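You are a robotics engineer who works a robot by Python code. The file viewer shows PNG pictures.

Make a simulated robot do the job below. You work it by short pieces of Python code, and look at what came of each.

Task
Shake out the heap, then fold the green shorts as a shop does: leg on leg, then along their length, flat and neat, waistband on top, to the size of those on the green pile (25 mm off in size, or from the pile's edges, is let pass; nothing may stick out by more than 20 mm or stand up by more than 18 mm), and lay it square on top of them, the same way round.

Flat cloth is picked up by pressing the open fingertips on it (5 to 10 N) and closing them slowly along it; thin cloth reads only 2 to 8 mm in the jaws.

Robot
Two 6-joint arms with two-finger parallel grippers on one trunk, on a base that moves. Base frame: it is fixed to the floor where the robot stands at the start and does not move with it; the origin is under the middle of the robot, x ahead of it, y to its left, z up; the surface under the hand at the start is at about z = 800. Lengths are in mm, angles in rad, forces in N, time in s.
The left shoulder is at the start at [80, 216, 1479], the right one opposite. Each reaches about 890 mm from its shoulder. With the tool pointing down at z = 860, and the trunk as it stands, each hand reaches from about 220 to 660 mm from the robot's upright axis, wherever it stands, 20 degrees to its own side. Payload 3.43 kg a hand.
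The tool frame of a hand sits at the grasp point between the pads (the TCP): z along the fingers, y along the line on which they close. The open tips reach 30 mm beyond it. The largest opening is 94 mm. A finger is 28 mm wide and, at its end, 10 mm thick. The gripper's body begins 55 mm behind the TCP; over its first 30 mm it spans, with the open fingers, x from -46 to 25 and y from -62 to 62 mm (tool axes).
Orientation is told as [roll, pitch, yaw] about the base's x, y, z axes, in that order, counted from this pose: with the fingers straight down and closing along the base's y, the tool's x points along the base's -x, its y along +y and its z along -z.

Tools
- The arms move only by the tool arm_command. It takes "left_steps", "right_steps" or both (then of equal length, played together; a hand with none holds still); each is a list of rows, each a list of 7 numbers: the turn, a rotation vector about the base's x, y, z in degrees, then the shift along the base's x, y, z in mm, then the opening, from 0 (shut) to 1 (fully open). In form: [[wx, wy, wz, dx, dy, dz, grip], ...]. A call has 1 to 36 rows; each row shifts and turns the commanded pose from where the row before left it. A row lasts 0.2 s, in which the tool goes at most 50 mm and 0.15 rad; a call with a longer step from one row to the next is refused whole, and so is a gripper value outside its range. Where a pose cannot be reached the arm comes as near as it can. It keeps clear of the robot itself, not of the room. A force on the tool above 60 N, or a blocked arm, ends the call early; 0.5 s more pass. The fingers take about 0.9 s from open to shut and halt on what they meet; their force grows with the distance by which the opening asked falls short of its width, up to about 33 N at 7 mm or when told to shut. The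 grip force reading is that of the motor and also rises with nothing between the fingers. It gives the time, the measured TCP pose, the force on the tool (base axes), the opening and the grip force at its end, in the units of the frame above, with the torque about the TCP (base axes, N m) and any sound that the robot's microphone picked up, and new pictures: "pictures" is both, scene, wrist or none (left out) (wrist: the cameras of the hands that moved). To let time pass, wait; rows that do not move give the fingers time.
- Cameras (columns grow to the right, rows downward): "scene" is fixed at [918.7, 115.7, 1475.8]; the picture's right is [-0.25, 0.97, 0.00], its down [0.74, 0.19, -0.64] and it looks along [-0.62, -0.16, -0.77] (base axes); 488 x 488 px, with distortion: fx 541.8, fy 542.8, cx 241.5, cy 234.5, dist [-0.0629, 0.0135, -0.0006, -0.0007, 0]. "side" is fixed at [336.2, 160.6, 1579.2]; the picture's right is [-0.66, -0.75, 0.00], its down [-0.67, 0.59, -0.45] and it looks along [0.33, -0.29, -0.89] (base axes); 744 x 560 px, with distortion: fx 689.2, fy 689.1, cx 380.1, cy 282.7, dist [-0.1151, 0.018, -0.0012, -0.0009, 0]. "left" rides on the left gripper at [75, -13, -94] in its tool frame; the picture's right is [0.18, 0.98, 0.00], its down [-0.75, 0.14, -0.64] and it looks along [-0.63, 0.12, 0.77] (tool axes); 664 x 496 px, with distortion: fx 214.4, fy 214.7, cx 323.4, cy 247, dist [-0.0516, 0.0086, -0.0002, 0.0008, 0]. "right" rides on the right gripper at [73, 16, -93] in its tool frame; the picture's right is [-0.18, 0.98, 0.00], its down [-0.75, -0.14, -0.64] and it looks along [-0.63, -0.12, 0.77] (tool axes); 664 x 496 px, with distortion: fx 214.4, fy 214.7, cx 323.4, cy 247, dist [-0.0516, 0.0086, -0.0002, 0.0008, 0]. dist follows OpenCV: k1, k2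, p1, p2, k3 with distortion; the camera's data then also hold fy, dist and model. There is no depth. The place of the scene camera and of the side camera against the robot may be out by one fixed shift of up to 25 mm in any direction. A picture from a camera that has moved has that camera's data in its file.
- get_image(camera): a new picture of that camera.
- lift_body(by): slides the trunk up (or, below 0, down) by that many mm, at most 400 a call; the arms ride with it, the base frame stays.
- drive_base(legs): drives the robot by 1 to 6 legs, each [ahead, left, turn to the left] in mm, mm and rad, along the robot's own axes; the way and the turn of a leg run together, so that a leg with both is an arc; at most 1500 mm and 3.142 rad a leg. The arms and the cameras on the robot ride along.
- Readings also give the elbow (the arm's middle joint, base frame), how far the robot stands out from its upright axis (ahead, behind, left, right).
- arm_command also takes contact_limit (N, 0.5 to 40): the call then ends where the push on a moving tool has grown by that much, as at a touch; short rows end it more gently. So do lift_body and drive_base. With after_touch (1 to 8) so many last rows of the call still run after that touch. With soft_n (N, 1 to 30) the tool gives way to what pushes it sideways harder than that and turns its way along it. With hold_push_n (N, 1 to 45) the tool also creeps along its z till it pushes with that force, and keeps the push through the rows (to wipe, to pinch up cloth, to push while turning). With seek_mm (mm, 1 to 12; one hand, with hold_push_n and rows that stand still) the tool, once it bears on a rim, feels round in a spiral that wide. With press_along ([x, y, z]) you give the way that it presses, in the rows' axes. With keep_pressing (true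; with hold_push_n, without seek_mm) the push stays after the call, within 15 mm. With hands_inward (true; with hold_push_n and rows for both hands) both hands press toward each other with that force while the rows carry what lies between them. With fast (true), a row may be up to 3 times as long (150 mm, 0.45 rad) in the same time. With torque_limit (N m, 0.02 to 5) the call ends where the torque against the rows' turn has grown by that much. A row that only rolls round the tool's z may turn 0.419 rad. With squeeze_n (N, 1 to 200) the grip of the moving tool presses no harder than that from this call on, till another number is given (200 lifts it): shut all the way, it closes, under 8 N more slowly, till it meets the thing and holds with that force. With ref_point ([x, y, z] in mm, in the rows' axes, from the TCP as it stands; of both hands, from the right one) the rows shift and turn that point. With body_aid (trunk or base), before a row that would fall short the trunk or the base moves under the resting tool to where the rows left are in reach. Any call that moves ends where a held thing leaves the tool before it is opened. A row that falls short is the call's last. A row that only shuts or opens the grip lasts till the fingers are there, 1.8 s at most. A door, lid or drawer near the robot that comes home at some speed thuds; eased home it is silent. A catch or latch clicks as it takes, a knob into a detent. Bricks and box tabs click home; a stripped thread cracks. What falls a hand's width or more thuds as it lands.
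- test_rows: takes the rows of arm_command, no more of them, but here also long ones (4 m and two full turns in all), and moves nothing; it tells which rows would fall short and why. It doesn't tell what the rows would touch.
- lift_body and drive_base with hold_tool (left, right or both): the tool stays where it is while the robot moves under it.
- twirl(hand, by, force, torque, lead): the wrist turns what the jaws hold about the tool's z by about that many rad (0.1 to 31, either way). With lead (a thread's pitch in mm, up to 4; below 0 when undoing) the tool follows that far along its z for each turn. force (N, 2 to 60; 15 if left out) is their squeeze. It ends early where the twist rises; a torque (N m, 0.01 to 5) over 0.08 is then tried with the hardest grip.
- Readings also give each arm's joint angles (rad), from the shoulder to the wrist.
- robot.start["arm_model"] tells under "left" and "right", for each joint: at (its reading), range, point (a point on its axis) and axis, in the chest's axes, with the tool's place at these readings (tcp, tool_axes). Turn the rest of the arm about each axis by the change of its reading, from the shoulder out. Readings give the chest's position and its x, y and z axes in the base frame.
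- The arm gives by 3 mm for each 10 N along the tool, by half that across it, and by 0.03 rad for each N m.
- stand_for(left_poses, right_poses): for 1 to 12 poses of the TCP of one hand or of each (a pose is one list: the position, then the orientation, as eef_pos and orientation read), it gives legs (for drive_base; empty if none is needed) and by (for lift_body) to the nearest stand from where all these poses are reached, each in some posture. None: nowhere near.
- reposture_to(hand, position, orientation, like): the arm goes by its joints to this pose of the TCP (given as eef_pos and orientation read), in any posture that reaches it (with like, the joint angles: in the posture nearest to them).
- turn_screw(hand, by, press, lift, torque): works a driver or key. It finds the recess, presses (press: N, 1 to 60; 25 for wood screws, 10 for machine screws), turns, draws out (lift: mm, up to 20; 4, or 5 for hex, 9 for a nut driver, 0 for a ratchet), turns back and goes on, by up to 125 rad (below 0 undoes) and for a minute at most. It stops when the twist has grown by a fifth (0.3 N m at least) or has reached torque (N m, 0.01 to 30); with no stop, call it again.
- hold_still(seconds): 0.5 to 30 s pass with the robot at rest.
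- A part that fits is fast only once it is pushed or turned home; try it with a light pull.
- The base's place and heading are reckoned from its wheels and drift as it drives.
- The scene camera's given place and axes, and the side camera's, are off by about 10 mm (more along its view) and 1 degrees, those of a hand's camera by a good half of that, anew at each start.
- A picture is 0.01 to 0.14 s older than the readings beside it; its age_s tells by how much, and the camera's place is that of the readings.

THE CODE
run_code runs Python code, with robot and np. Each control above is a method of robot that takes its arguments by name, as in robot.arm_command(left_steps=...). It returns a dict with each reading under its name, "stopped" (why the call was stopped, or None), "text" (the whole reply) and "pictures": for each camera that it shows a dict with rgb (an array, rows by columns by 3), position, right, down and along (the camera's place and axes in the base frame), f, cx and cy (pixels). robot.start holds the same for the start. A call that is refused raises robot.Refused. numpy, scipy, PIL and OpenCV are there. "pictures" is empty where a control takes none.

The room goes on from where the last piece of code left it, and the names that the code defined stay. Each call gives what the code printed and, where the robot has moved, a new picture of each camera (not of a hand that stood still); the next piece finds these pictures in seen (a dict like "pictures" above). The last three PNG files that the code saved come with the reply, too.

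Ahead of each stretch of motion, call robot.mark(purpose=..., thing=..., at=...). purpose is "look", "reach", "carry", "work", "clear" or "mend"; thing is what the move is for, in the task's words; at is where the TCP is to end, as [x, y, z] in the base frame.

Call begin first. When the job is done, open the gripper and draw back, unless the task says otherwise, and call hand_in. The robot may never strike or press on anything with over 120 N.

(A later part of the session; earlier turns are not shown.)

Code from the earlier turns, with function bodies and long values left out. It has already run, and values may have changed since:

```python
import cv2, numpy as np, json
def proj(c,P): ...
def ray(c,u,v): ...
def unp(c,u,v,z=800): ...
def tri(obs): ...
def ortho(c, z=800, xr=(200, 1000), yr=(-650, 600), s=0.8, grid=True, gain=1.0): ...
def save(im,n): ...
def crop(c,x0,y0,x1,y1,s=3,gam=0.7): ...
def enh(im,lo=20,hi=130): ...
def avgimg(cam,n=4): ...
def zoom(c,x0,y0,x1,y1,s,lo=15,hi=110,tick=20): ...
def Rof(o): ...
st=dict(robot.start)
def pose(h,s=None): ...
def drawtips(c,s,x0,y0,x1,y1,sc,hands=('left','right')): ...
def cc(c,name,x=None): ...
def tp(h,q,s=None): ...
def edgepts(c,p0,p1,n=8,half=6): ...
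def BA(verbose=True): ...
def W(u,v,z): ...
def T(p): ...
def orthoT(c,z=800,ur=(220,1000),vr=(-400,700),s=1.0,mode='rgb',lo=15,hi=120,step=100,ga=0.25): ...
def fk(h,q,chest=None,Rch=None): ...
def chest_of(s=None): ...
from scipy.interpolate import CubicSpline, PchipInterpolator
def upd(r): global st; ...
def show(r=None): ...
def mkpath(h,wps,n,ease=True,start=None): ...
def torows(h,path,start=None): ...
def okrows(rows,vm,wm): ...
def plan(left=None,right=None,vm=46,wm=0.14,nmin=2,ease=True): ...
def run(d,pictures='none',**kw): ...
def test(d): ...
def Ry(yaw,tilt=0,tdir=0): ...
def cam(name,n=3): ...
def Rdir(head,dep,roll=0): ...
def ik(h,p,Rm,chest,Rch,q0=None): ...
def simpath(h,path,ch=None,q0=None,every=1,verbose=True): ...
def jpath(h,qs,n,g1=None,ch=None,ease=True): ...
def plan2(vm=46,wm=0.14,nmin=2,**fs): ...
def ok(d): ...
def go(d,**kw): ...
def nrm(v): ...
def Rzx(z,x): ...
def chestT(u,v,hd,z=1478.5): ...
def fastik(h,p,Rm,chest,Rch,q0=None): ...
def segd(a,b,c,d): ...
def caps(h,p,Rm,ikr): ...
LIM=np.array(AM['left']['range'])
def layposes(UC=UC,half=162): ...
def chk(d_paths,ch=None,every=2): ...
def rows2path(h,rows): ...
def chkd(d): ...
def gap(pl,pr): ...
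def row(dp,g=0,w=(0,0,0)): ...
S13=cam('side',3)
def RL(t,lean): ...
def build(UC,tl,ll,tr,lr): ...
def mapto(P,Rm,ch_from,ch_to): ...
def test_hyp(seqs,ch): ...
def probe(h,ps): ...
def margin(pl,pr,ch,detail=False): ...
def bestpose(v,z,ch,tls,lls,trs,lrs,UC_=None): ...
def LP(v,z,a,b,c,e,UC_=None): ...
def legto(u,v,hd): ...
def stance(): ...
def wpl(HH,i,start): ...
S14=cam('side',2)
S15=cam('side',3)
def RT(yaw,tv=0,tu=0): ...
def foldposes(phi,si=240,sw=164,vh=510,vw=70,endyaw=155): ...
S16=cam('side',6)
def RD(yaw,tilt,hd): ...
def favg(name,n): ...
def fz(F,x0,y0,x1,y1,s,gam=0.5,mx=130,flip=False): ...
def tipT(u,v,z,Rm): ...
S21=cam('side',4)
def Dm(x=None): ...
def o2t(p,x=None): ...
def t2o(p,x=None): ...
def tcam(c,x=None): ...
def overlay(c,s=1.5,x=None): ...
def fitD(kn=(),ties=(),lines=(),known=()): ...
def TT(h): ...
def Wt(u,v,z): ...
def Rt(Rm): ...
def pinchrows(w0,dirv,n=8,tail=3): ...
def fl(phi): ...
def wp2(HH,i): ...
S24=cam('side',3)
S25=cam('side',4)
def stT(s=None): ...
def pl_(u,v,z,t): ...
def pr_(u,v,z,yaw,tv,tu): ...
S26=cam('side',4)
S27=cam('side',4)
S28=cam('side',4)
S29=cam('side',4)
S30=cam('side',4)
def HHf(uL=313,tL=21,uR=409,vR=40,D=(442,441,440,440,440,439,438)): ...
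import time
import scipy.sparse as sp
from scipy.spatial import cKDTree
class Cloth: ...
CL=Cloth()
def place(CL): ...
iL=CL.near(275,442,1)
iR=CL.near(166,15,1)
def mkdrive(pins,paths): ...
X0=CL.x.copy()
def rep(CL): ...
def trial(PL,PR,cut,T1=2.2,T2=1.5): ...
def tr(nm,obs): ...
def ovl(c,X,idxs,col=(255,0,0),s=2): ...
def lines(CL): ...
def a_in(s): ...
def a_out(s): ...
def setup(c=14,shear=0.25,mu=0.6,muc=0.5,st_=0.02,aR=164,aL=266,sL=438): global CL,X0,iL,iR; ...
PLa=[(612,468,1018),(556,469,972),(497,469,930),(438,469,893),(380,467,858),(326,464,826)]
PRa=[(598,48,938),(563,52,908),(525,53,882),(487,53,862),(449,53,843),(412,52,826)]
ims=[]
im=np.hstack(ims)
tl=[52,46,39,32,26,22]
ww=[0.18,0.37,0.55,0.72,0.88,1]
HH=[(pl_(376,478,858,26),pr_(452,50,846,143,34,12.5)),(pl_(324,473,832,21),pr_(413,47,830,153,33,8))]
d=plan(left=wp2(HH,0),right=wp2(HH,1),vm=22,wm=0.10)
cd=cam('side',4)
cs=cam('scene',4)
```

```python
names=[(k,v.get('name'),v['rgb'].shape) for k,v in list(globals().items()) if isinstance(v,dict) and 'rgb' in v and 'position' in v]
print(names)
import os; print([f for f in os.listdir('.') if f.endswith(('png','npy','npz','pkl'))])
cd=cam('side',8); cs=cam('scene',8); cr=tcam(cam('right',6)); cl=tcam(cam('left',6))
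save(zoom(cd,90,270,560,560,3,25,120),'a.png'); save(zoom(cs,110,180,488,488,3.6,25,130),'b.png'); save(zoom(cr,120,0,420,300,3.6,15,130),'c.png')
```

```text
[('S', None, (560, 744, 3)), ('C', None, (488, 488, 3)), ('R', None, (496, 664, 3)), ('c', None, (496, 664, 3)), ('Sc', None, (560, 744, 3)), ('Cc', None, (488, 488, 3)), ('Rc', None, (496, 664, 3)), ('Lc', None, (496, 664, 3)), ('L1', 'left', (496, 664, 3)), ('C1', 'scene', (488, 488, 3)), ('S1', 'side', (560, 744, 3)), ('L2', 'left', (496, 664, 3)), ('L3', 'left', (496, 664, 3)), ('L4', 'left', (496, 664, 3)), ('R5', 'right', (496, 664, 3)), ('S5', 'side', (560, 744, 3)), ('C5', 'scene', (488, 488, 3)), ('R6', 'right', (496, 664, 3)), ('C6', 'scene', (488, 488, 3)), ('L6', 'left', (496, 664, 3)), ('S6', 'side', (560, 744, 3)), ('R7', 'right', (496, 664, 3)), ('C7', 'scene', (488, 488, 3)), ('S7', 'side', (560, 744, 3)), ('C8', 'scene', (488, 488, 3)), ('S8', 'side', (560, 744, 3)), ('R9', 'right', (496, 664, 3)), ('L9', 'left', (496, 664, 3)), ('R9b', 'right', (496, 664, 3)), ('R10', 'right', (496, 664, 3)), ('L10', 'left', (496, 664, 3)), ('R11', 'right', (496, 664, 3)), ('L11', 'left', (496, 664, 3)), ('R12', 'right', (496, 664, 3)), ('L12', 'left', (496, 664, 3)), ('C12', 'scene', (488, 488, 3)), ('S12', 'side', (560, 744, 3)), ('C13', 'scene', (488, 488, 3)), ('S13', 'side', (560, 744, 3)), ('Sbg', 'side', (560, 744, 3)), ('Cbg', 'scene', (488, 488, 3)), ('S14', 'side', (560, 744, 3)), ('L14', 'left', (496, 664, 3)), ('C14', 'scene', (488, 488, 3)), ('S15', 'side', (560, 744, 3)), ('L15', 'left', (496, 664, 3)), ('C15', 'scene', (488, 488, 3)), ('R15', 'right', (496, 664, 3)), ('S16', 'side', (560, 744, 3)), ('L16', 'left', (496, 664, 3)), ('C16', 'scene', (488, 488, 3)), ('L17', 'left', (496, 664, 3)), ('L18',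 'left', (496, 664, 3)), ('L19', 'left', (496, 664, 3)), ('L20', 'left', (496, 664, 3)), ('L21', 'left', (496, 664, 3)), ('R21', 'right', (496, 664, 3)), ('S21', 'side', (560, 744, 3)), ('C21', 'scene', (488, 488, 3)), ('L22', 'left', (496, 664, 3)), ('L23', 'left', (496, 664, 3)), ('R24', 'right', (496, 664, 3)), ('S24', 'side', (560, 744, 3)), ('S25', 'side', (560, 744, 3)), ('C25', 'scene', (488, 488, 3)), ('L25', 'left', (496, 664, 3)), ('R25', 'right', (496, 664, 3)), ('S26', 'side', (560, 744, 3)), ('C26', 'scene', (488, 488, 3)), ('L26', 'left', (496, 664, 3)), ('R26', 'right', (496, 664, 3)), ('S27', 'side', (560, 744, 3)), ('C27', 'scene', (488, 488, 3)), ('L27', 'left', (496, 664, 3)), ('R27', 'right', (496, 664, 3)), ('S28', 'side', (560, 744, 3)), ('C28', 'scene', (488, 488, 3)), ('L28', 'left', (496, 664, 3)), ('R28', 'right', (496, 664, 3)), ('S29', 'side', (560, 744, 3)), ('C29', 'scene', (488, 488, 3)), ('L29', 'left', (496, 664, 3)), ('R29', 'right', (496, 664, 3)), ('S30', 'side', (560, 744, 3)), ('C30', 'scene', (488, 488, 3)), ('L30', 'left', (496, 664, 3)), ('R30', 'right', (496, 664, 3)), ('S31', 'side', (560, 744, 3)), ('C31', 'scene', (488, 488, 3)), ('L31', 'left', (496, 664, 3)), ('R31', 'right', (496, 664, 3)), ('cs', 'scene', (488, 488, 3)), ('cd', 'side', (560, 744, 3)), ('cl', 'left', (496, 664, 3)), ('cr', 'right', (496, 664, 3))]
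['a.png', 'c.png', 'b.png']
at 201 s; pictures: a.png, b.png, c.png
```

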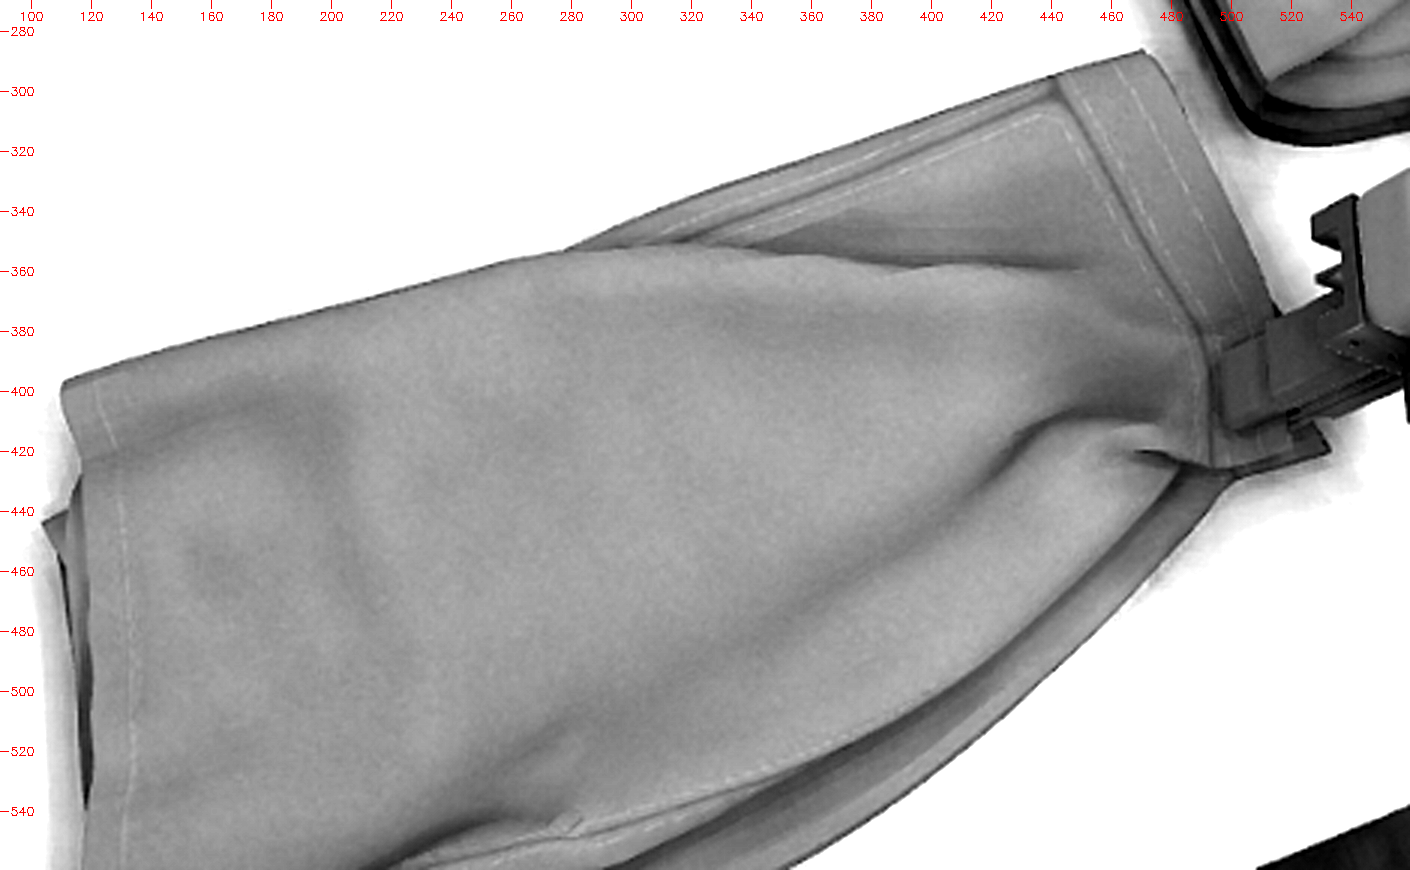

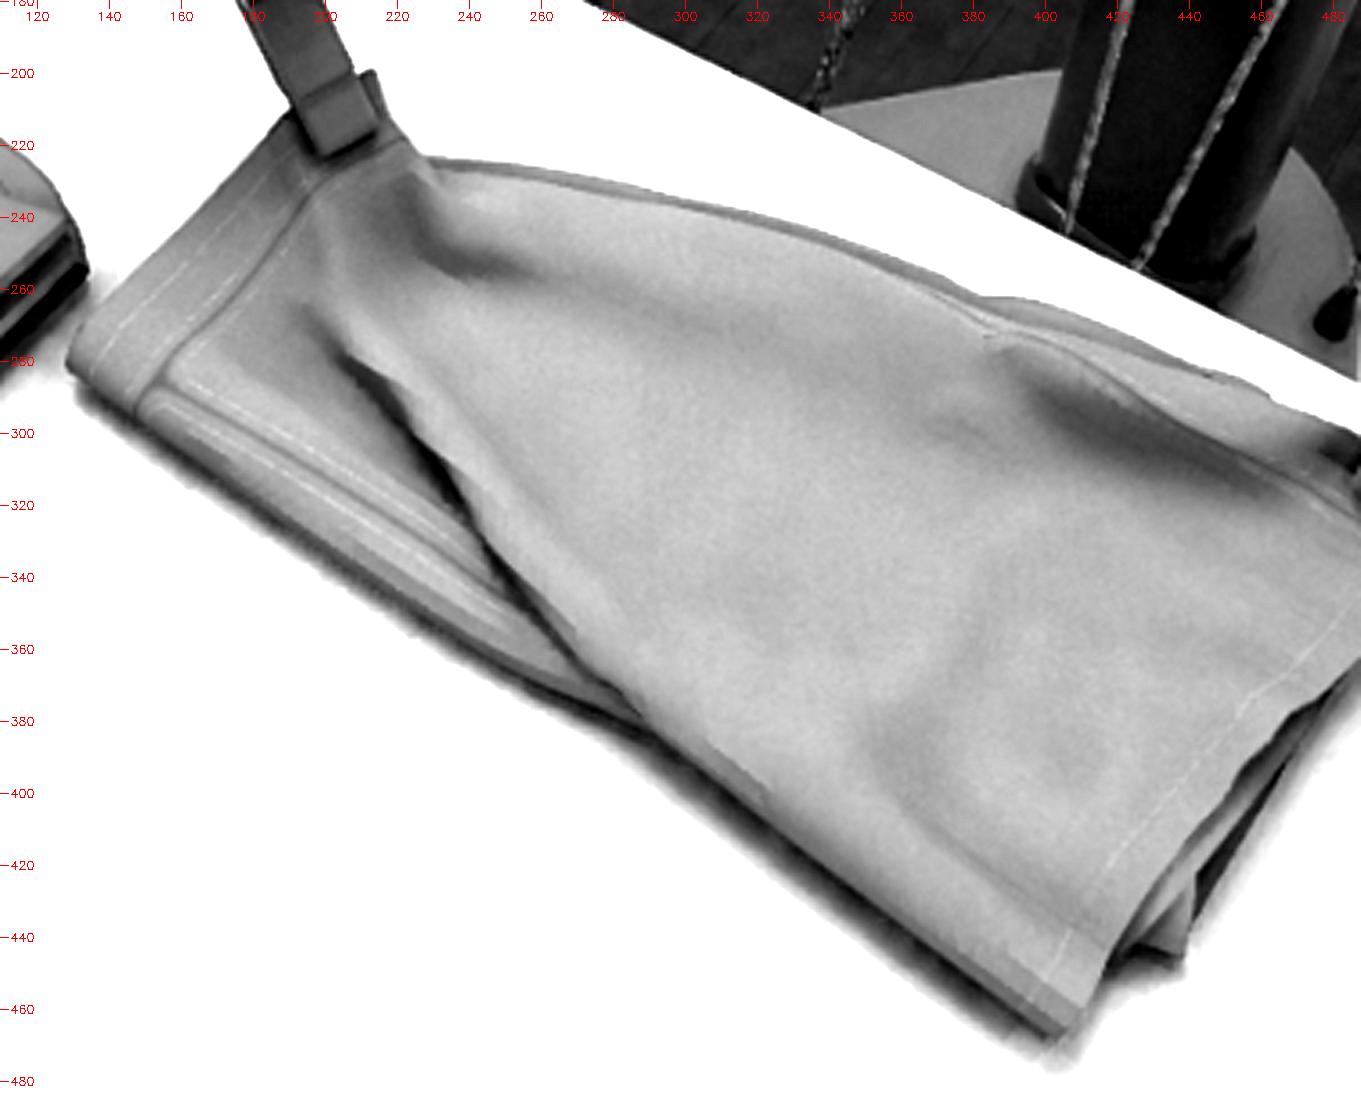

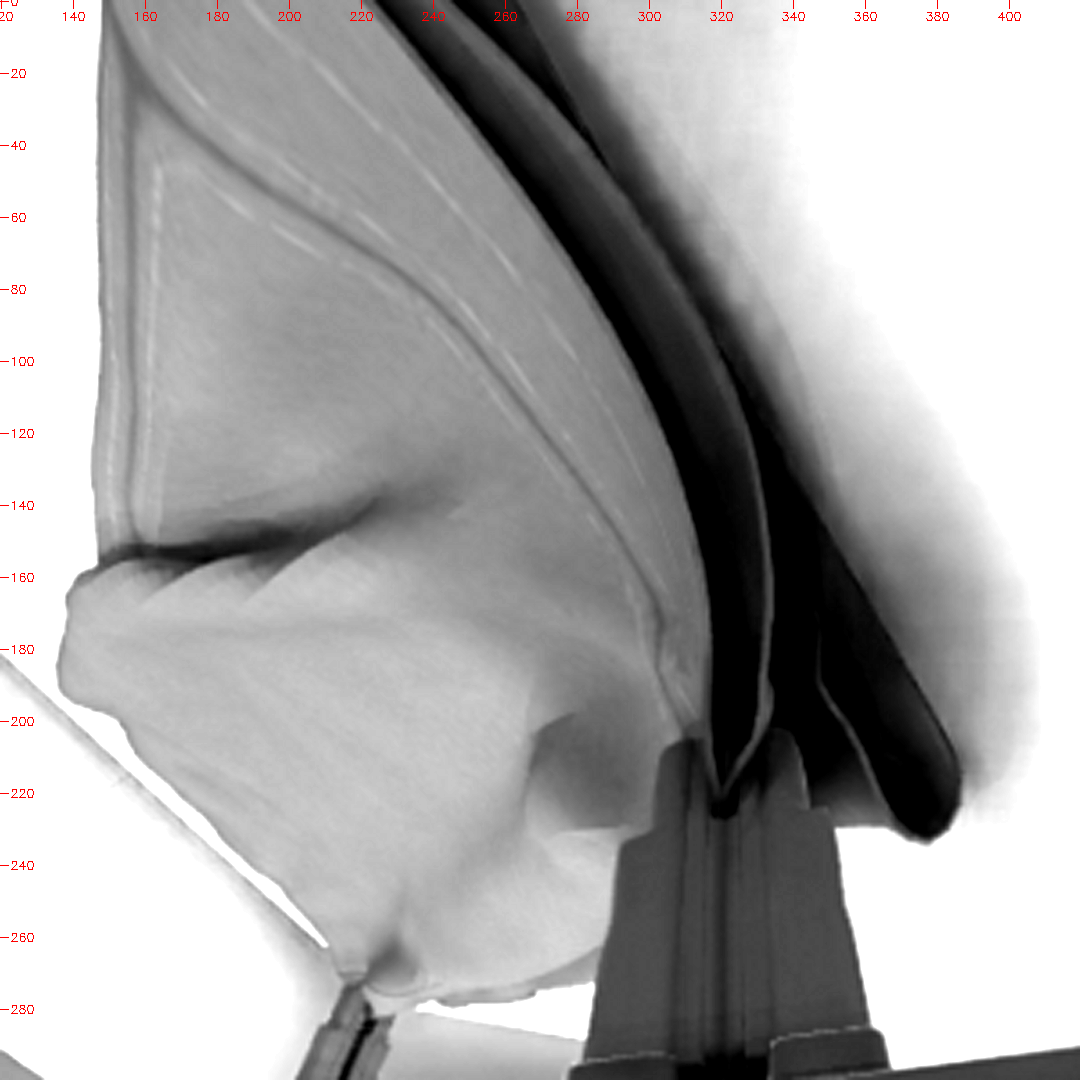

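```python
def tile(cs_,n,s=0.62,ur=(260,920),vr=(-50,600)):
    ims=[orthoT(c,806,ur,vr,s,'enh',20,125,ga=0.1) for c in cs_]
    while len(ims)%n: ims.append(ims[0]*0)
    return np.vstack([np.hstack(ims[i:i+n]) for i in range(0,len(ims),n)])
save(tile([S13,S14,S15,S16,S21,S24,S25,S26,S27,S28,S29,S30],4),'a.png')
save(orthoT(S15,806,(260,920),(-50,600),2,'enh',25,125,ga=0.1),'b.png')
```

```text
at 201 s; pictures: a.png, b.png
```

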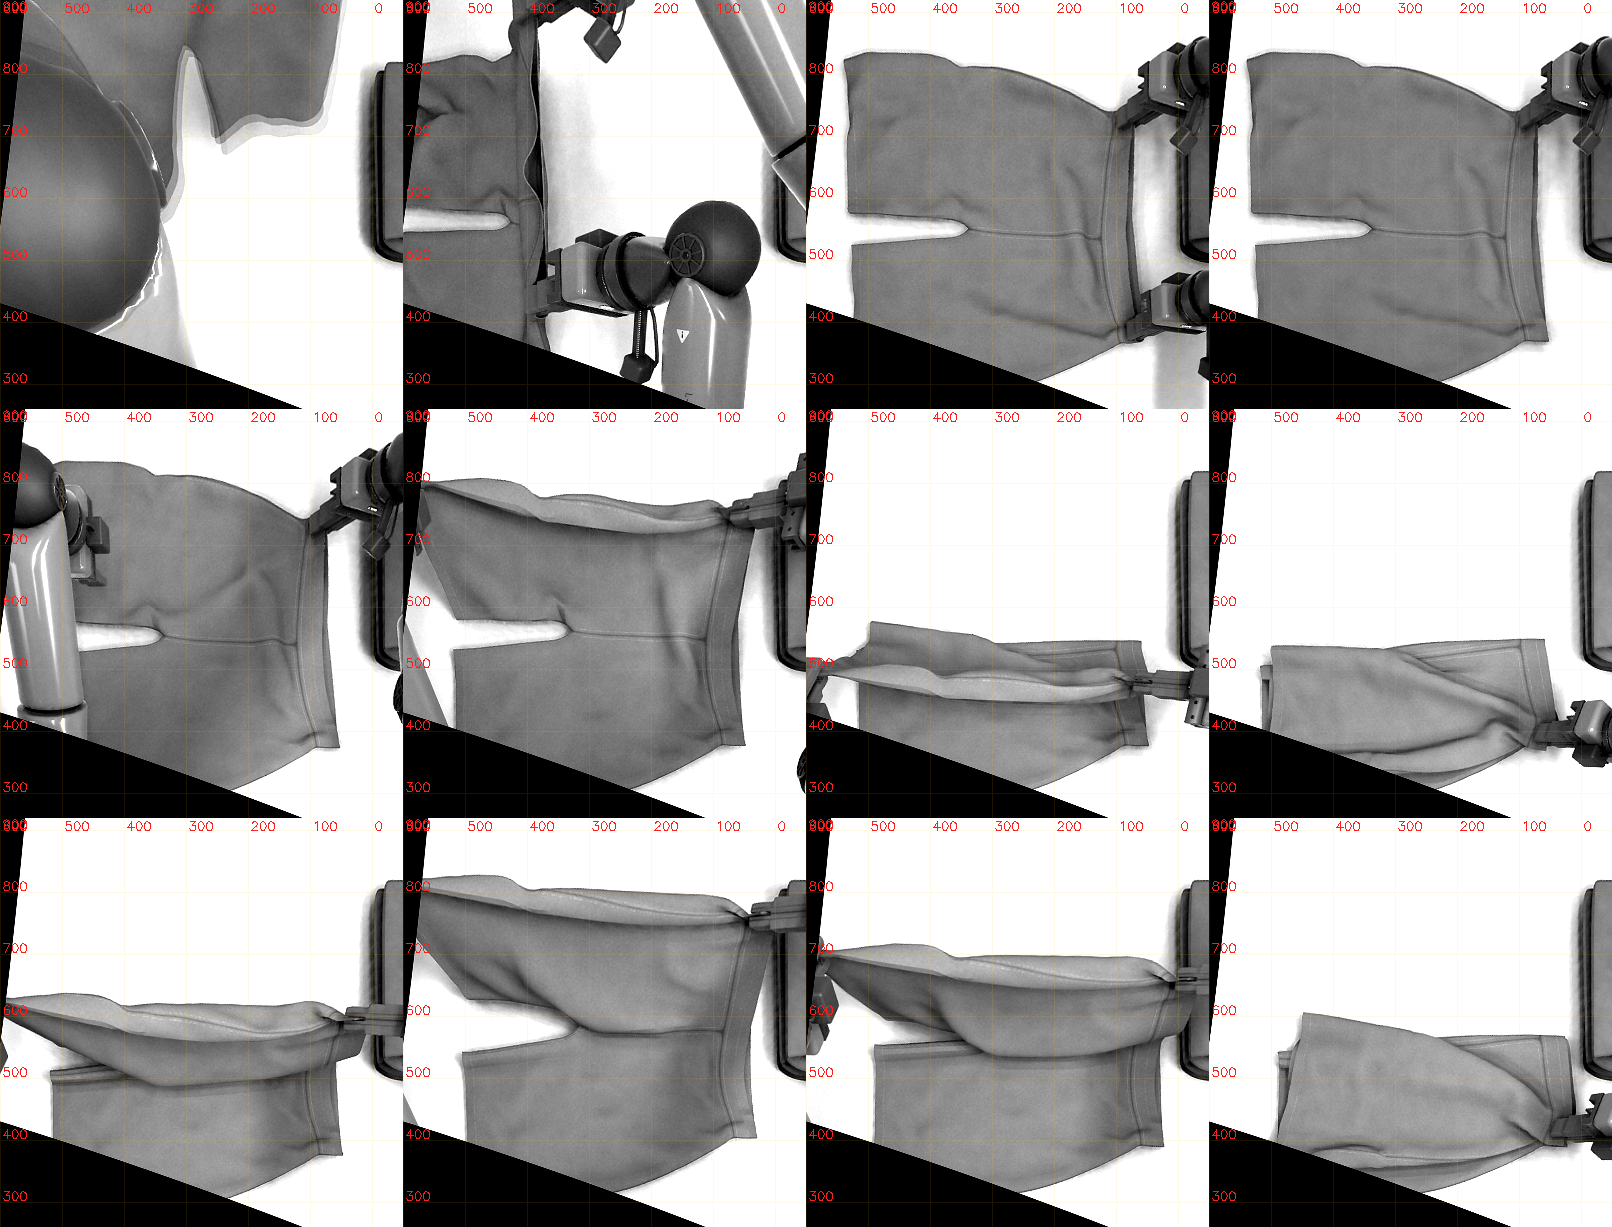

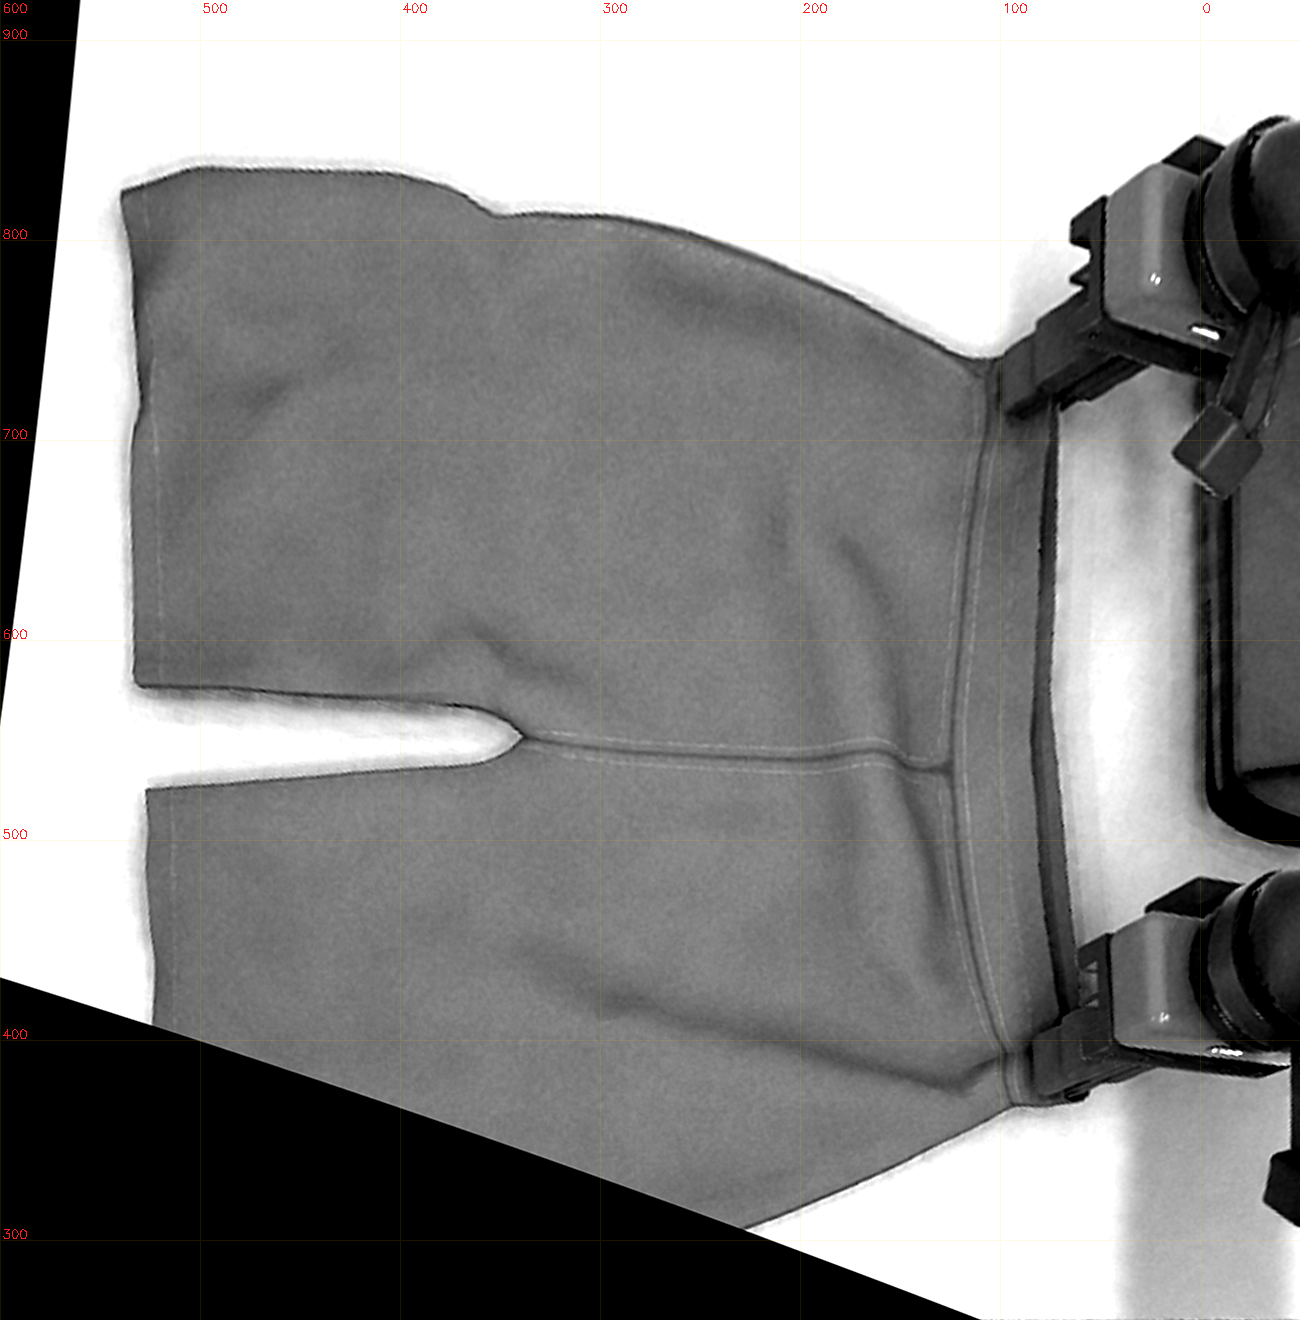

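```python
from scipy.sparse.csgraph import dijkstra
def a_in(s): return np.interp(s,[0,265,280,305,395,458],[0,0,12,17,21,26])
def a_out(s): return np.interp(s,[0,40,54,98,150,198,237,278,298,325,425,458],[186,186,191,214,239,257,262,261,274,282,285,281])
class Cloth2(Cloth):
    def __init__(S,nc=17,c=13.,shear=0.25,th=3.,fs=0.3,fw=3.):
        ss=np.concatenate([np.linspace(0,265,18),np.linspace(265,458,13)[1:]]); S.ss=ss; S.nc=nc
        idx={}; P=[]; lay=[]
        for l in(1,-1):
          for sg in(-1,1):
            for i,s in enumerate(ss):
                for j in range(nc):
                    if l==-1 and (j==nc-1 or (j==0 and s>=264.9)): idx[l,sg,i,j]=idx[1,sg,i,j]; lay[idx[1,sg,i,j]]=0; continue
                    if j==0 and s<=265.1 and sg==1: idx[l,sg,i,j]=idx[l,-1,i,0]; continue
                    f=j/(nc-1); idx[l,sg,i,j]=len(P); lay.append(l)
                    P.append((sg*(a_in(s)+(a_out(s)-a_in(s))*f),s-10*f*f*max(1-s/265,0)+5*f*max(s-265,0)/193))
        S.idx=idx; S.uv=np.array(P); S.lay=np.array(lay); E={}; Tr=[]
        for l in(1,-1):
          for sg in(-1,1):
            for i in range(len(ss)-1):
                for j in range(nc-1):
                    a,b,c_,d=idx[l,sg,i,j],idx[l,sg,i,j+1],idx[l,sg,i+1,j+1],idx[l,sg,i+1,j]
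                    for e in((a,b),(b,c_),(c_,d),(d,a)): E[tuple(sorted(e))]=1
                    for e in((a,c_),(b,d)): E[tuple(sorted(e))]=shear
                    t=[(a,b,c_),(a,c_,d)] if (i+j)%2 else [(a,b,d),(b,c_,d)]
                    Tr+=[x if sg*l==1 else x[::-1] for x in t]
        S.Tr=np.array(Tr); S.E=np.array(list(E)); S.ke=np.array(list(E.values())); n=len(P); S.n=n
        S.L0=np.linalg.norm(S.uv[S.E[:,0]]-S.uv[S.E[:,1]],axis=1); m=len(S.E)
        S.D=sp.csr_matrix((np.r_[np.ones(m),-np.ones(m)],(np.r_[np.arange(m),np.arange(m)],np.r_[S.E[:,0],S.E[:,1]])),(m,n)); S.DT=S.D.T.tocsr()
        S.far=~np.isfinite(dijkstra(sp.csr_matrix((S.L0,(S.E[:,0],S.E[:,1])),(n,n)),directed=False,limit=19))
        q=S.uv[S.Tr]; e1=q[:,1]-q[:,0]; e2=q[:,2]-q[:,0]; A=0.5*abs(e1[:,0]*e2[:,1]-e1[:,1]*e2[:,0])
        S.w=np.bincount(S.Tr.ravel(),np.repeat(A/3,3),n); S.m=np.maximum(S.w,170)
        S.VT=sp.csr_matrix((np.ones(S.Tr.size),(S.Tr.ravel(),np.repeat(np.arange(len(Tr)),3))),(n,len(Tr)))
        ed={}
        for k,t in enumerate(Tr):
            for i in range(3): ed.setdefault(tuple(sorted((t[i],t[(i+1)%3]))),[]).append((t[(i+2)%3],k))
        def cot(a,b): return (a@b)/abs(a[0]*b[1]-a[1]*b[0])
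        I=[];J=[];Vv=[]; g=9810.
        for (i0,i1),l in ed.items():
            if len(l)<2: continue
            (i2,k1),(i3,k2)=l[:2]; x=S.uv; e0=x[i1]-x[i0]
            c01,c02,c03,c04=cot(e0,x[i2]-x[i0]),cot(e0,x[i3]-x[i0]),cot(-e0,x[i2]-x[i1]),cot(-e0,x[i3]-x[i1])
            K=np.array([c03+c04,c01+c02,-c01-c03,-c02-c04]); ii=[i0,i1,i2,i3]
            f=(fw if max(x[ii,1])<48 else 1.)*(fs if S.lay[i0]==0 and S.lay[i1]==0 else 1)
            Q=f*np.outer(K,K)/(A[k1]+A[k2])
            for a in range(4):
                for b in range(4): I.append(ii[a]);J.append(ii[b]);Vv.append(Q[a,b])
        S.K=sp.csr_matrix((Vv,(I,J)),(n,n))*(g*c**3); S.th=th; S.ks=g*300/0.02
        S.x=np.zeros((n,3)); S.v=np.zeros((n,3)); S.floor=lambda x:np.full(len(x),800.); S.mu=0.6; S.muc=0.5; S.sg=np.zeros((n,n),np.int8); S.old=None; S.damp=5.
    def near(S,a,s,l=1):
        d=np.linalg.norm(S.uv-(a,s),axis=1)+1e3*(S.lay==-l); return np.array([d.argmin()])
    def state(S): return (S.x.copy(),S.sg.copy(),S.old)
    def restore(S,s): S.x[:]=s[0]; S.sg[:]=s[1]; S.old=s[2]; S.v[:]=0
    def run(S,Tend,drive=None,dt=5e-4):
        g=9810.; x=S.x; v=S.v; m=S.m[:,None]; kc=g*200/0.45; ns=int(Tend/dt)
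        for it in range(ns):
            if it%10==0:
                pr=cKDTree(x).query_pairs(14.5,output_type='ndarray'); pr=pr[S.far[pr[:,0],pr[:,1]]]; i,j=pr.T
                N=S.normals(); sw=(S.lay[i]==0); a=np.where(sw,j,i); b=np.where(sw,i,j); i,j=a,b
                dd=(N[i]*N[j]).sum(1); nn=N[i]+N[j]*(dd*(S.lay[j]!=0))[:,None]; nn/=np.linalg.norm(nn,axis=1)[:,None]+1e-9
                dx=x[i]-x[j]; dn=(dx*nn).sum(1); s0=S.sg[i,j]; s1=np.sign(dn+1e-9).astype(np.int8)
                new=(s0==0); 
                inl=new&(S.lay[i]*S.lay[j]==-1)&(np.abs(S.uv[i]-S.uv[j]).max(1)<50)&(abs(dn)<2); s1[inl]=1
                s=np.where(new|(s0*dn<-3.5),s1,s0)
                if S.old is not None: S.sg[S.old]=0
                S.sg[i,j]=s; S.old=(i,j)
                nn*=s[:,None]; dn=dn*s; tt=np.sqrt(np.maximum((dx*dx).sum(1)-dn*dn,0))
                wq=np.clip(1-tt/14,0,1)*np.clip(2*abs(dd)+(S.lay[j]==0),0,1); kp=(wq>0.02)&(dn<S.th+2.5); i,j,nn,wq=i[kp],j[kp],nn[kp],wq[kp]; k=len(i)
                C=sp.csr_matrix((np.r_[np.ones(k),-np.ones(k)],(np.r_[np.arange(k),np.arange(k)],np.r_[i,j])),(k,S.n)); CT=C.T.tocsr()
                fl=S.floor(x)+S.th/2
            d=S.D@x; L=np.sqrt(np.einsum('ij,ij->i',d,d)); e=L-S.L0; dv=np.einsum('ij,ij->i',S.D@v,d)/L
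            F=-(S.DT@(d*((S.ks*S.ke*(np.where(e<0,0.3*e,e)+1.5e-4*dv))/L)[:,None]))-S.K@(x+2e-3*v)
            F[:,2]-=S.w*g
            if k:
                pen=np.clip(S.th-np.einsum('ij,ij->i',C@x,nn),0,4); rv=C@v; vn=np.einsum('ij,ij->i',rv,nn); Nf=np.maximum(kc*wq*(pen-1.5e-3*vn*(pen>0)),0); vt=rv-vn[:,None]*nn; sv=np.sqrt(np.einsum('ij,ij->i',vt,vt))+1e-9
                F+=CT@(nn*Nf[:,None]-vt*(np.minimum(S.muc*Nf,0.15*wq*170*sv/dt)/sv)[:,None])
            v+=dt*F/m; v*=1-S.damp*dt
            pen=fl-(x[:,2]+dt*v[:,2]); c_=pen>0; dvn=np.minimum(pen[c_]/dt,np.maximum(-v[c_,2],0)+60); v[c_,2]+=dvn; sv=np.hypot(v[c_,0],v[c_,1])+1e-9; v[c_,:2]*=np.maximum(1-S.mu*dvn/sv,0)[:,None]
            if drive is not None:
                if it%5==0: tg=drive(min((it+5)/ns,1)); vel=[(ii,(p-x[ii])/(5*dt)) for ii,p in tg]
                for ii,vv in vel: v[ii]=vv
            x+=dt*v
def place2(CL,rot=17,u0=580,v0=26,ang=0.03):
    a=CL.uv[:,0].copy(); s=CL.uv[:,1]; l=CL.lay.astype(float); dl=rot*np.clip(1-s/265,0,1); ao=a_out(np.maximum(s,0))
    l=np.where((l==0)&(dl>0.5)&(abs(a)>50),np.sign(a),l)
    a2=a-l*dl; ov=np.maximum(abs(a2)-ao,0); l=np.where(ov>0,-l,l); a2=a2-2*ov*np.sign(a2)
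    ax=np.array([np.sin(ang),np.cos(ang)]); la=np.array([ax[1],-ax[0]])
    CL.x[:,:2]=np.array([u0,v0])+a2[:,None]*la+s[:,None]*ax; CL.x[:,2]=803.2+1.7*l; CL.v[:]=0; CL.sg[:]=0; CL.old=None
def rep(CL):
    for nm,(a,s,l) in dict(crotch=(0,265,1),topin=(26,458,1),lowin=(-26,458,1),backseam=(0,45,-1),frontseam=(0,45,1),lowout=(-284,466,1),topout=(284,466,1)).items(): print(nm,CL.x[CL.near(a,s,l)[0]].round(),end='; ')
    print()
def mkdrive(pins,paths,sq=True):
    fs=[]
    for ii,ps in zip(pins,paths):
        ps=np.array([CL.x[ii].mean(0)]+list(ps),float); fs.append((ii,CL.x[ii]-CL.x[ii].mean(0),PchipInterpolator(np.linspace(0,1,len(ps)),ps)))
    return lambda t:[(ii,o*(1-min(4*t,1) if sq else 1)+f(0.45*t+0.55*(0.5-0.5*np.cos(np.pi*t)))) for ii,o,f in fs]
def setup2(c=13,shear=0.1,mu=0.6,muc=0.5,fs=0.3,aLf=262,aLb=262,rot=17,damp=5):
    global CL,iL,iR,X0
    CL=Cloth2(c=c,shear=shear,fs=fs); CL.mu=mu; CL.muc=muc; CL.damp=damp; place2(CL,rot); CL.run(0.3)
    iL=np.r_[CL.near(aLf,432,1),CL.near(aLb,432,-1)]; iR=np.r_[CL.near(165+rot,14,1),CL.near(165-rot,14,-1)]
    CL.run(1.3,mkdrive([iL,iR],[[(830,455,920),(750,463,1015),(662,470,1064)],[(715,42,880),(675,41,935),(630,40,968)]]))
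    CL.run(0.5,mkdrive([iL,iR],[[(662,470,1064)],[(630,40,968)]])); X0=CL.state(); print('P0',CL.uv[iL].round().tolist(),CL.uv[iR].round().tolist(),end=' '); rep(CL)
def trial(PL,PR,cut,T1=2.4,T2=1.5):
    CL.restore(X0)
    CL.run(T1,mkdrive([iL,iR],[PL[:cut],PR[:cut]])); CL.run(0.3,mkdrive([iL,iR],[PL[cut-1:cut],PR[cut-1:cut]])); a=CL.draw((260,700)); rep(CL)
    CL.run(T2,mkdrive([iL,iR],[PL[cut:],PR[cut:]])); rep(CL); print()
    return np.vstack([a,CL.draw((260,700))])
PL4=PLa[:4]+[(376,478,858),(324,473,832)]; PR4=PRa[:4]+[(452,50,846),(413,47,830)]
t0=time.time(); setup2(); im0=CL.draw((260,964)); ims=[im0[:704],trial(PL4,PR4,4)]; print(time.time()-t0)
save(np.hstack([i[:min(x.shape[0] for x in ims)] for i in ims]),'a.png')
```

```text
P0 [[269.0, 430.0], [269.0, 430.0]] [[186.0, 6.0], [151.0, 9.0]] crotch [590. 294. 802.]; topin [651. 483. 813.]; lowin [568. 485. 802.]; backseam [593.  74. 808.]; frontseam [588.  81. 805.]; lowout [313. 496. 802.]; topout [ 682.  497. 1053.]; 
crotch [589. 293. 802.]; topin [593. 483. 802.]; lowin [568. 485. 802.]; backseam [594.  74. 802.]; frontseam [589.  78. 804.]; lowout [313. 496. 802.]; topout [445. 500. 877.]; 
crotch [580. 292. 812.]; topin [538. 488. 802.]; lowin [564. 485. 808.]; backseam [569.  75. 806.]; frontseam [580.  84. 805.]; lowout [313. 496. 802.]; topout [326. 496. 855.]; 

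14.201740026473999
at 201 s; pictures: a.png
```

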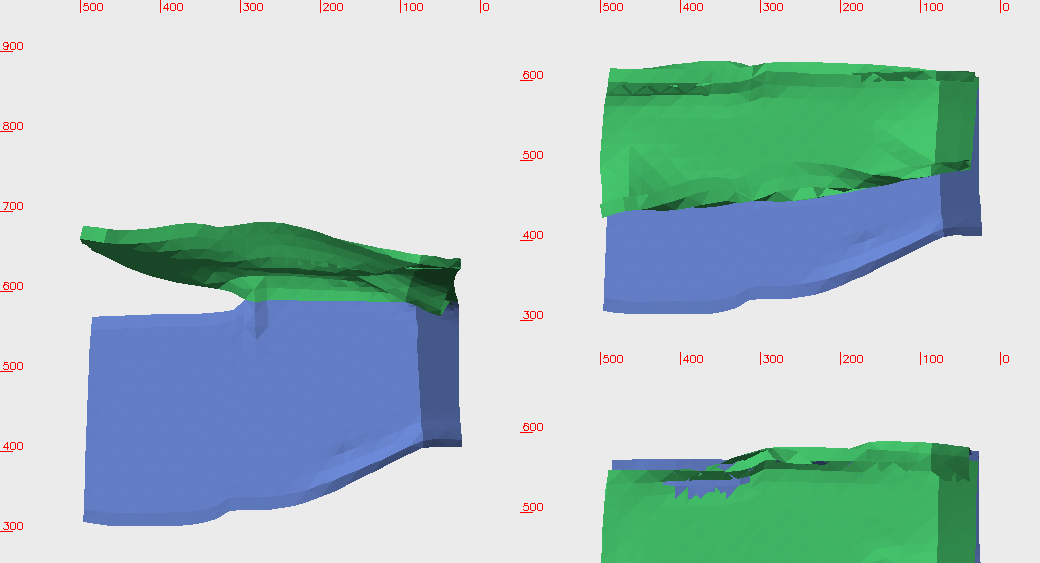

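```python
ims=[]
for kw in [dict(shear=0.003,mu=0.9,muc=0.9,aLf=250,aLb=250,damp=8),dict(c=9,shear=0.02,mu=0.9,muc=0.9,aLf=235,aLb=268,damp=8),dict(c=17,shear=0.02,mu=0.9,muc=1.1,aLf=250,aLb=250,fs=0.1,damp=8)]:
    setup2(**kw); ims.append(trial(PL4,PR4,4))
save(np.hstack(ims),'a.png')
```

```text
P0 [[252.0, 429.0], [252.0, 429.0]] [[186.0, 6.0], [151.0, 9.0]] crotch [588. 291. 802.]; topin [655. 454. 823.]; lowin [568. 484. 802.]; backseam [593.  75. 812.]; frontseam [574.  75. 806.]; lowout [313. 495. 802.]; topout [ 671.  479. 1015.]; 
crotch [588. 291. 802.]; topin [604. 472. 802.]; lowin [568. 484. 802.]; backseam [595.  73. 802.]; frontseam [572.  74. 804.]; lowout [313. 495. 802.]; topout [461. 467. 856.]; 
crotch [583. 285. 802.]; topin [556. 465. 802.]; lowin [564. 476. 804.]; backseam [566.  87. 817.]; frontseam [561.  76. 804.]; lowout [313. 495. 802.]; topout [360. 472. 816.]; 

P0 [[236.0, 429.0], [269.0, 430.0]] [[186.0, 6.0], [151.0, 9.0]] crotch [589. 292. 802.]; topin [660. 468. 846.]; lowin [568. 484. 802.]; backseam [595.  73. 807.]; frontseam [579.  84. 804.]; lowout [313. 496. 802.]; topout [ 659.  487. 1032.]; 
crotch [588. 291. 802.]; topin [614. 486. 802.]; lowin [568. 485. 802.]; backseam [596.  73. 802.]; frontseam [578.  86. 803.]; lowout [313. 496. 802.]; topout [439. 484. 859.]; 
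crotch [583. 290. 802.]; topin [537. 483. 805.]; lowin [566. 484. 806.]; backseam [575.  77. 813.]; frontseam [568.  91. 803.]; lowout [313. 496. 803.]; topout [348. 486. 812.]; 

P0 [[252.0, 429.0], [252.0, 429.0]] [[186.0, 6.0], [151.0, 9.0]] crotch [589. 292. 802.]; topin [658. 471. 830.]; lowin [568. 484. 802.]; backseam [595.  74. 808.]; frontseam [579.  79. 804.]; lowout [313. 496. 802.]; topout [ 688.  498. 1040.]; 
crotch [589. 292. 802.]; topin [608. 485. 802.]; lowin [568. 484. 802.]; backseam [596.  73. 802.]; frontseam [588.  78. 803.]; lowout [313. 496. 802.]; topout [464. 440. 899.]; 
crotch [588. 292. 802.]; topin [553. 487. 802.]; lowin [567. 485. 804.]; backseam [574.  77. 817.]; frontseam [579.  82. 804.]; lowout [313. 496. 802.]; topout [332. 458. 864.];
at 201 s; pictures: a.png
```

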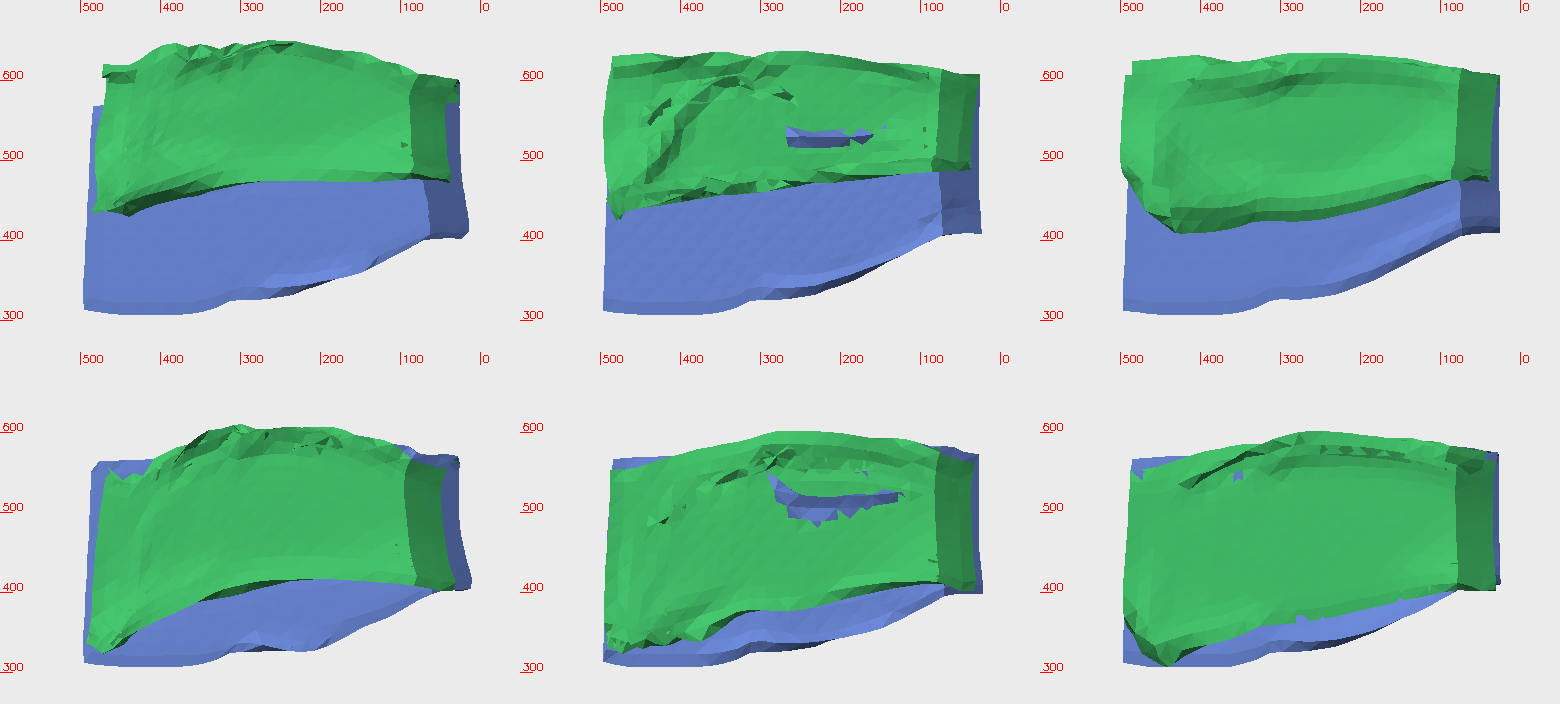

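```python
def PP(u,v,z,yaw,tv,tu=0): return pr_(u,v,z,yaw,tv,tu)
def both(uL,v,z,tv,sp_=135,yl=0,yr=180): return PP(uL,v,z,yl,tv),PP(uL+sp_,v,z,yr,tv)
sets={'pick':[both(408,35,805,8),both(408,35,900,8)],
      'lift':[both(480,100,1100,30),both(520,60,1300,50)],
      'hang':[both(639,-260,1320,50),both(639,-150,1230,45)],
      'mid':[both(639,-10,1100,35)],
      'end':[both(639,-245,865,50),both(639,-300,920,50)]}
res=[]
for u0 in(0,70):
  for v0 in(-150,-250,-350,-450,-550):
    for hd in(30,45,60,75):
        out={}
        for k,ps in sets.items():
            best=max((min(margin(a,b,chestT(u0,v0,hd,z)) for a,b in ps),z) for z in(1320,1410,1500))
            out[k]=(round(best[0]),best[1])
        res.append((min(v[0] for v in out.values()),u0,v0,hd,out))
res.sort(key=lambda x:-x[0])
for r_ in res[:14]: print(r_)
a,b=sets['pick'][0]; print(margin(a,b,chestT(*res[0][1:4],1410),True)); print(LIM, st.get('robot stands out'), [k for k in st])
```

```text
(-999, 0, -150, 30, {'pick': (-8, 1410), 'lift': (-38, 1500), 'hang': (-999, 1500), 'mid': (-999, 1500), 'end': (-999, 1500)})
(-999, 0, -150, 45, {'pick': (-13, 1410), 'lift': (-15, 1500), 'hang': (-999, 1500), 'mid': (-999, 1500), 'end': (-999, 1500)})
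(-999, 0, -150, 60, {'pick': (-23, 1410), 'lift': (-20, 1500), 'hang': (-999, 1500), 'mid': (-999, 1500), 'end': (-999, 1500)})
(-999, 0, -150, 75, {'pick': (-40, 1320), 'lift': (-999, 1500), 'hang': (-999, 1500), 'mid': (-999, 1500), 'end': (-999, 1500)})
(-999, 0, -250, 30, {'pick': (5, 1410), 'lift': (-20, 1500), 'hang': (-999, 1500), 'mid': (-999, 1500), 'end': (-999, 1500)})
(-999, 0, -250, 45, {'pick': (3, 1410), 'lift': (-5, 1500), 'hang': (-999, 1500), 'mid': (-999, 1500), 'end': (-999, 1500)})
(-999, 0, -250, 60, {'pick': (-2, 1410), 'lift': (-7, 1500), 'hang': (-999, 1500), 'mid': (-999, 1500), 'end': (-999, 1500)})
(-999, 0, -250, 75, {'pick': (-26, 1320), 'lift': (-999, 1500), 'hang': (-999, 1500), 'mid': (-999, 1500), 'end': (-999, 1500)})
(-999, 0, -350, 30, {'pick': (-999, 1500), 'lift': (-15, 1410), 'hang': (-999, 1500), 'mid': (-999, 1500), 'end': (-999, 1500)})
(-999, 0, -350, 45, {'pick': (13, 1410), 'lift': (7, 1410), 'hang': (-999, 1500), 'mid': (-999, 1500), 'end': (-999, 1500)})
(-999, 0, -350, 60, {'pick': (10, 1320), 'lift': (8, 1410), 'hang': (-999, 1500), 'mid': (-999, 1500), 'end': (-999, 1500)})
(-999, 0, -350, 75, {'pick': (-999, 1500), 'lift': (-999, 1500), 'hang': (-999, 1500), 'mid': (-999, 1500), 'end': (-999, 1500)})
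(-999, 0, -450, 30, {'pick': (-999, 1500), 'lift': (-999, 1500), 'hang': (-999, 1500), 'mid': (-999, 1500), 'end': (-999, 1500)})
(-999, 0, -450, 45, {'pick': (-999, 1500), 'lift': (12, 1320), 'hang': (-999, 1500), 'mid': (-999, 1500), 'end': (-999, 1500)})
(np.float64(-7.547333469874744), {'arms': -8})
[[-1.87  1.87]
 [-1.15  2.16]
 [ 0.    0.  ]
 [ 0.03  2.57]
 [-2.86  2.86]
 [-2.01  2.01]
 [-3.    3.  ]] None ['stopped', 'text', 'clock', 'left_eef_pos', 'left_orientation', 'left_force', 'left_ft_torque', 'left_gripper_width', 'left_grasp_force', 'left_joint angles', 'left_elbow', 'right_eef_pos', 'right_orientation', 'right_force', 'right_ft_torque', 'right_gripper_width', 'right_grasp_force', 'right_joint angles', 'right_elbow', 'trunk travel left (down, up)', 'robot x, y, heading', 'stands out', 'chest position', 'chest axes', 'pictures', 'arm_model', "left joints allow a turn about the tool's z of", 'left_mean force', 'right_mean force', 'right hand out of reach, approached as far as the arm can', "right joints allow a turn about the tool's z of", 'cut short']
at 201 s; pictures: none, as the robot has not moved
```

```python
def both(uL,v,z,tv,sp_=135,yl=0,yr=180,tu=0): return PP(uL,v,z,yl,tv,tu),PP(uL+sp_,v,z,yr,tv,tu)
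def search(ps,us=(0,80),vs=range(-750,1,100),hds=(15,30,45,60,75),zs=(1250,1330,1410,1500),top=6):
    res=[]
    for u0 in us:
      for v0 in vs:
        for hd in hds:
          for z in zs:
            m=1e9
            for a,b in ps:
                mm=margin(a,b,chestT(u0,v0,hd,z),True)
                if mm[0]<m: m,det=mm
                if m<-60: break
            res.append((round(m),u0,v0,hd,z,det))
    res.sort(key=lambda x:-x[0])
    for r_ in res[:top]: print(r_)
    print()
t0=time.time()
for nm,ps in dict(hang=[both(639,-260,1320,50)],mid=[both(639,-10,1100,35)],end=[both(639,-245,865,50)]).items():
    print(nm); search(ps,us=(80,))
print(time.time()-t0, st['stands out'])
```

```text
hang
(12, 80, -650, 45, 1330, {'leftj5': 18, 'rightj5': 34, 'arms': 12})
(7, 80, -650, 45, 1410, {'leftj5': 23, 'arms': 7})
(5, 80, -750, 45, 1330, {'leftelb': 30, 'arms': 5})
(5, 80, -550, 45, 1410, {'leftj5': 5, 'rightj5': 13, 'arms': 8})
(3, 80, -750, 45, 1410, {'arms': 3})
(-1, 80, -550, 45, 1330, {'leftj5': 3, 'rightj5': -1, 'arms': 15})

mid
(3, 80, -350, 45, 1250, {'leftj5': 5, 'rightj5': 8, 'arms': 3})
(2, 80, -450, 45, 1250, {'leftj5': 31, 'arms': 2})
(-3, 80, -450, 45, 1330, {'arms': -3})
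(-4, 80, -350, 45, 1330, {'leftj5': 24, 'rightj5': 32, 'arms': -4})
(-7, 80, -450, 45, 1410, {'arms': -7})
(-9, 80, -250, 45, 1330, {'leftj5': 13, 'rightj5': -3, 'arms': -9})

end
(-24, 80, -550, 30, 1330, {'rightj6': 9, 'arms': -24})
(-31, 80, -550, 30, 1250, {'arms': -31})
(-46, 80, -450, 15, 1250, {'arms': -46})
(-48, 80, -450, 30, 1250, {'arms': -48})
(-65, 80, -350, 15, 1250, {'arms': -65})
(-999, 80, -750, 15, 1250, {'right': 'reach'})

0.12456560134887695 [660.0, 410.0, 410.0, 350.0]
at 201 s; pictures: none, as the robot has not moved
```

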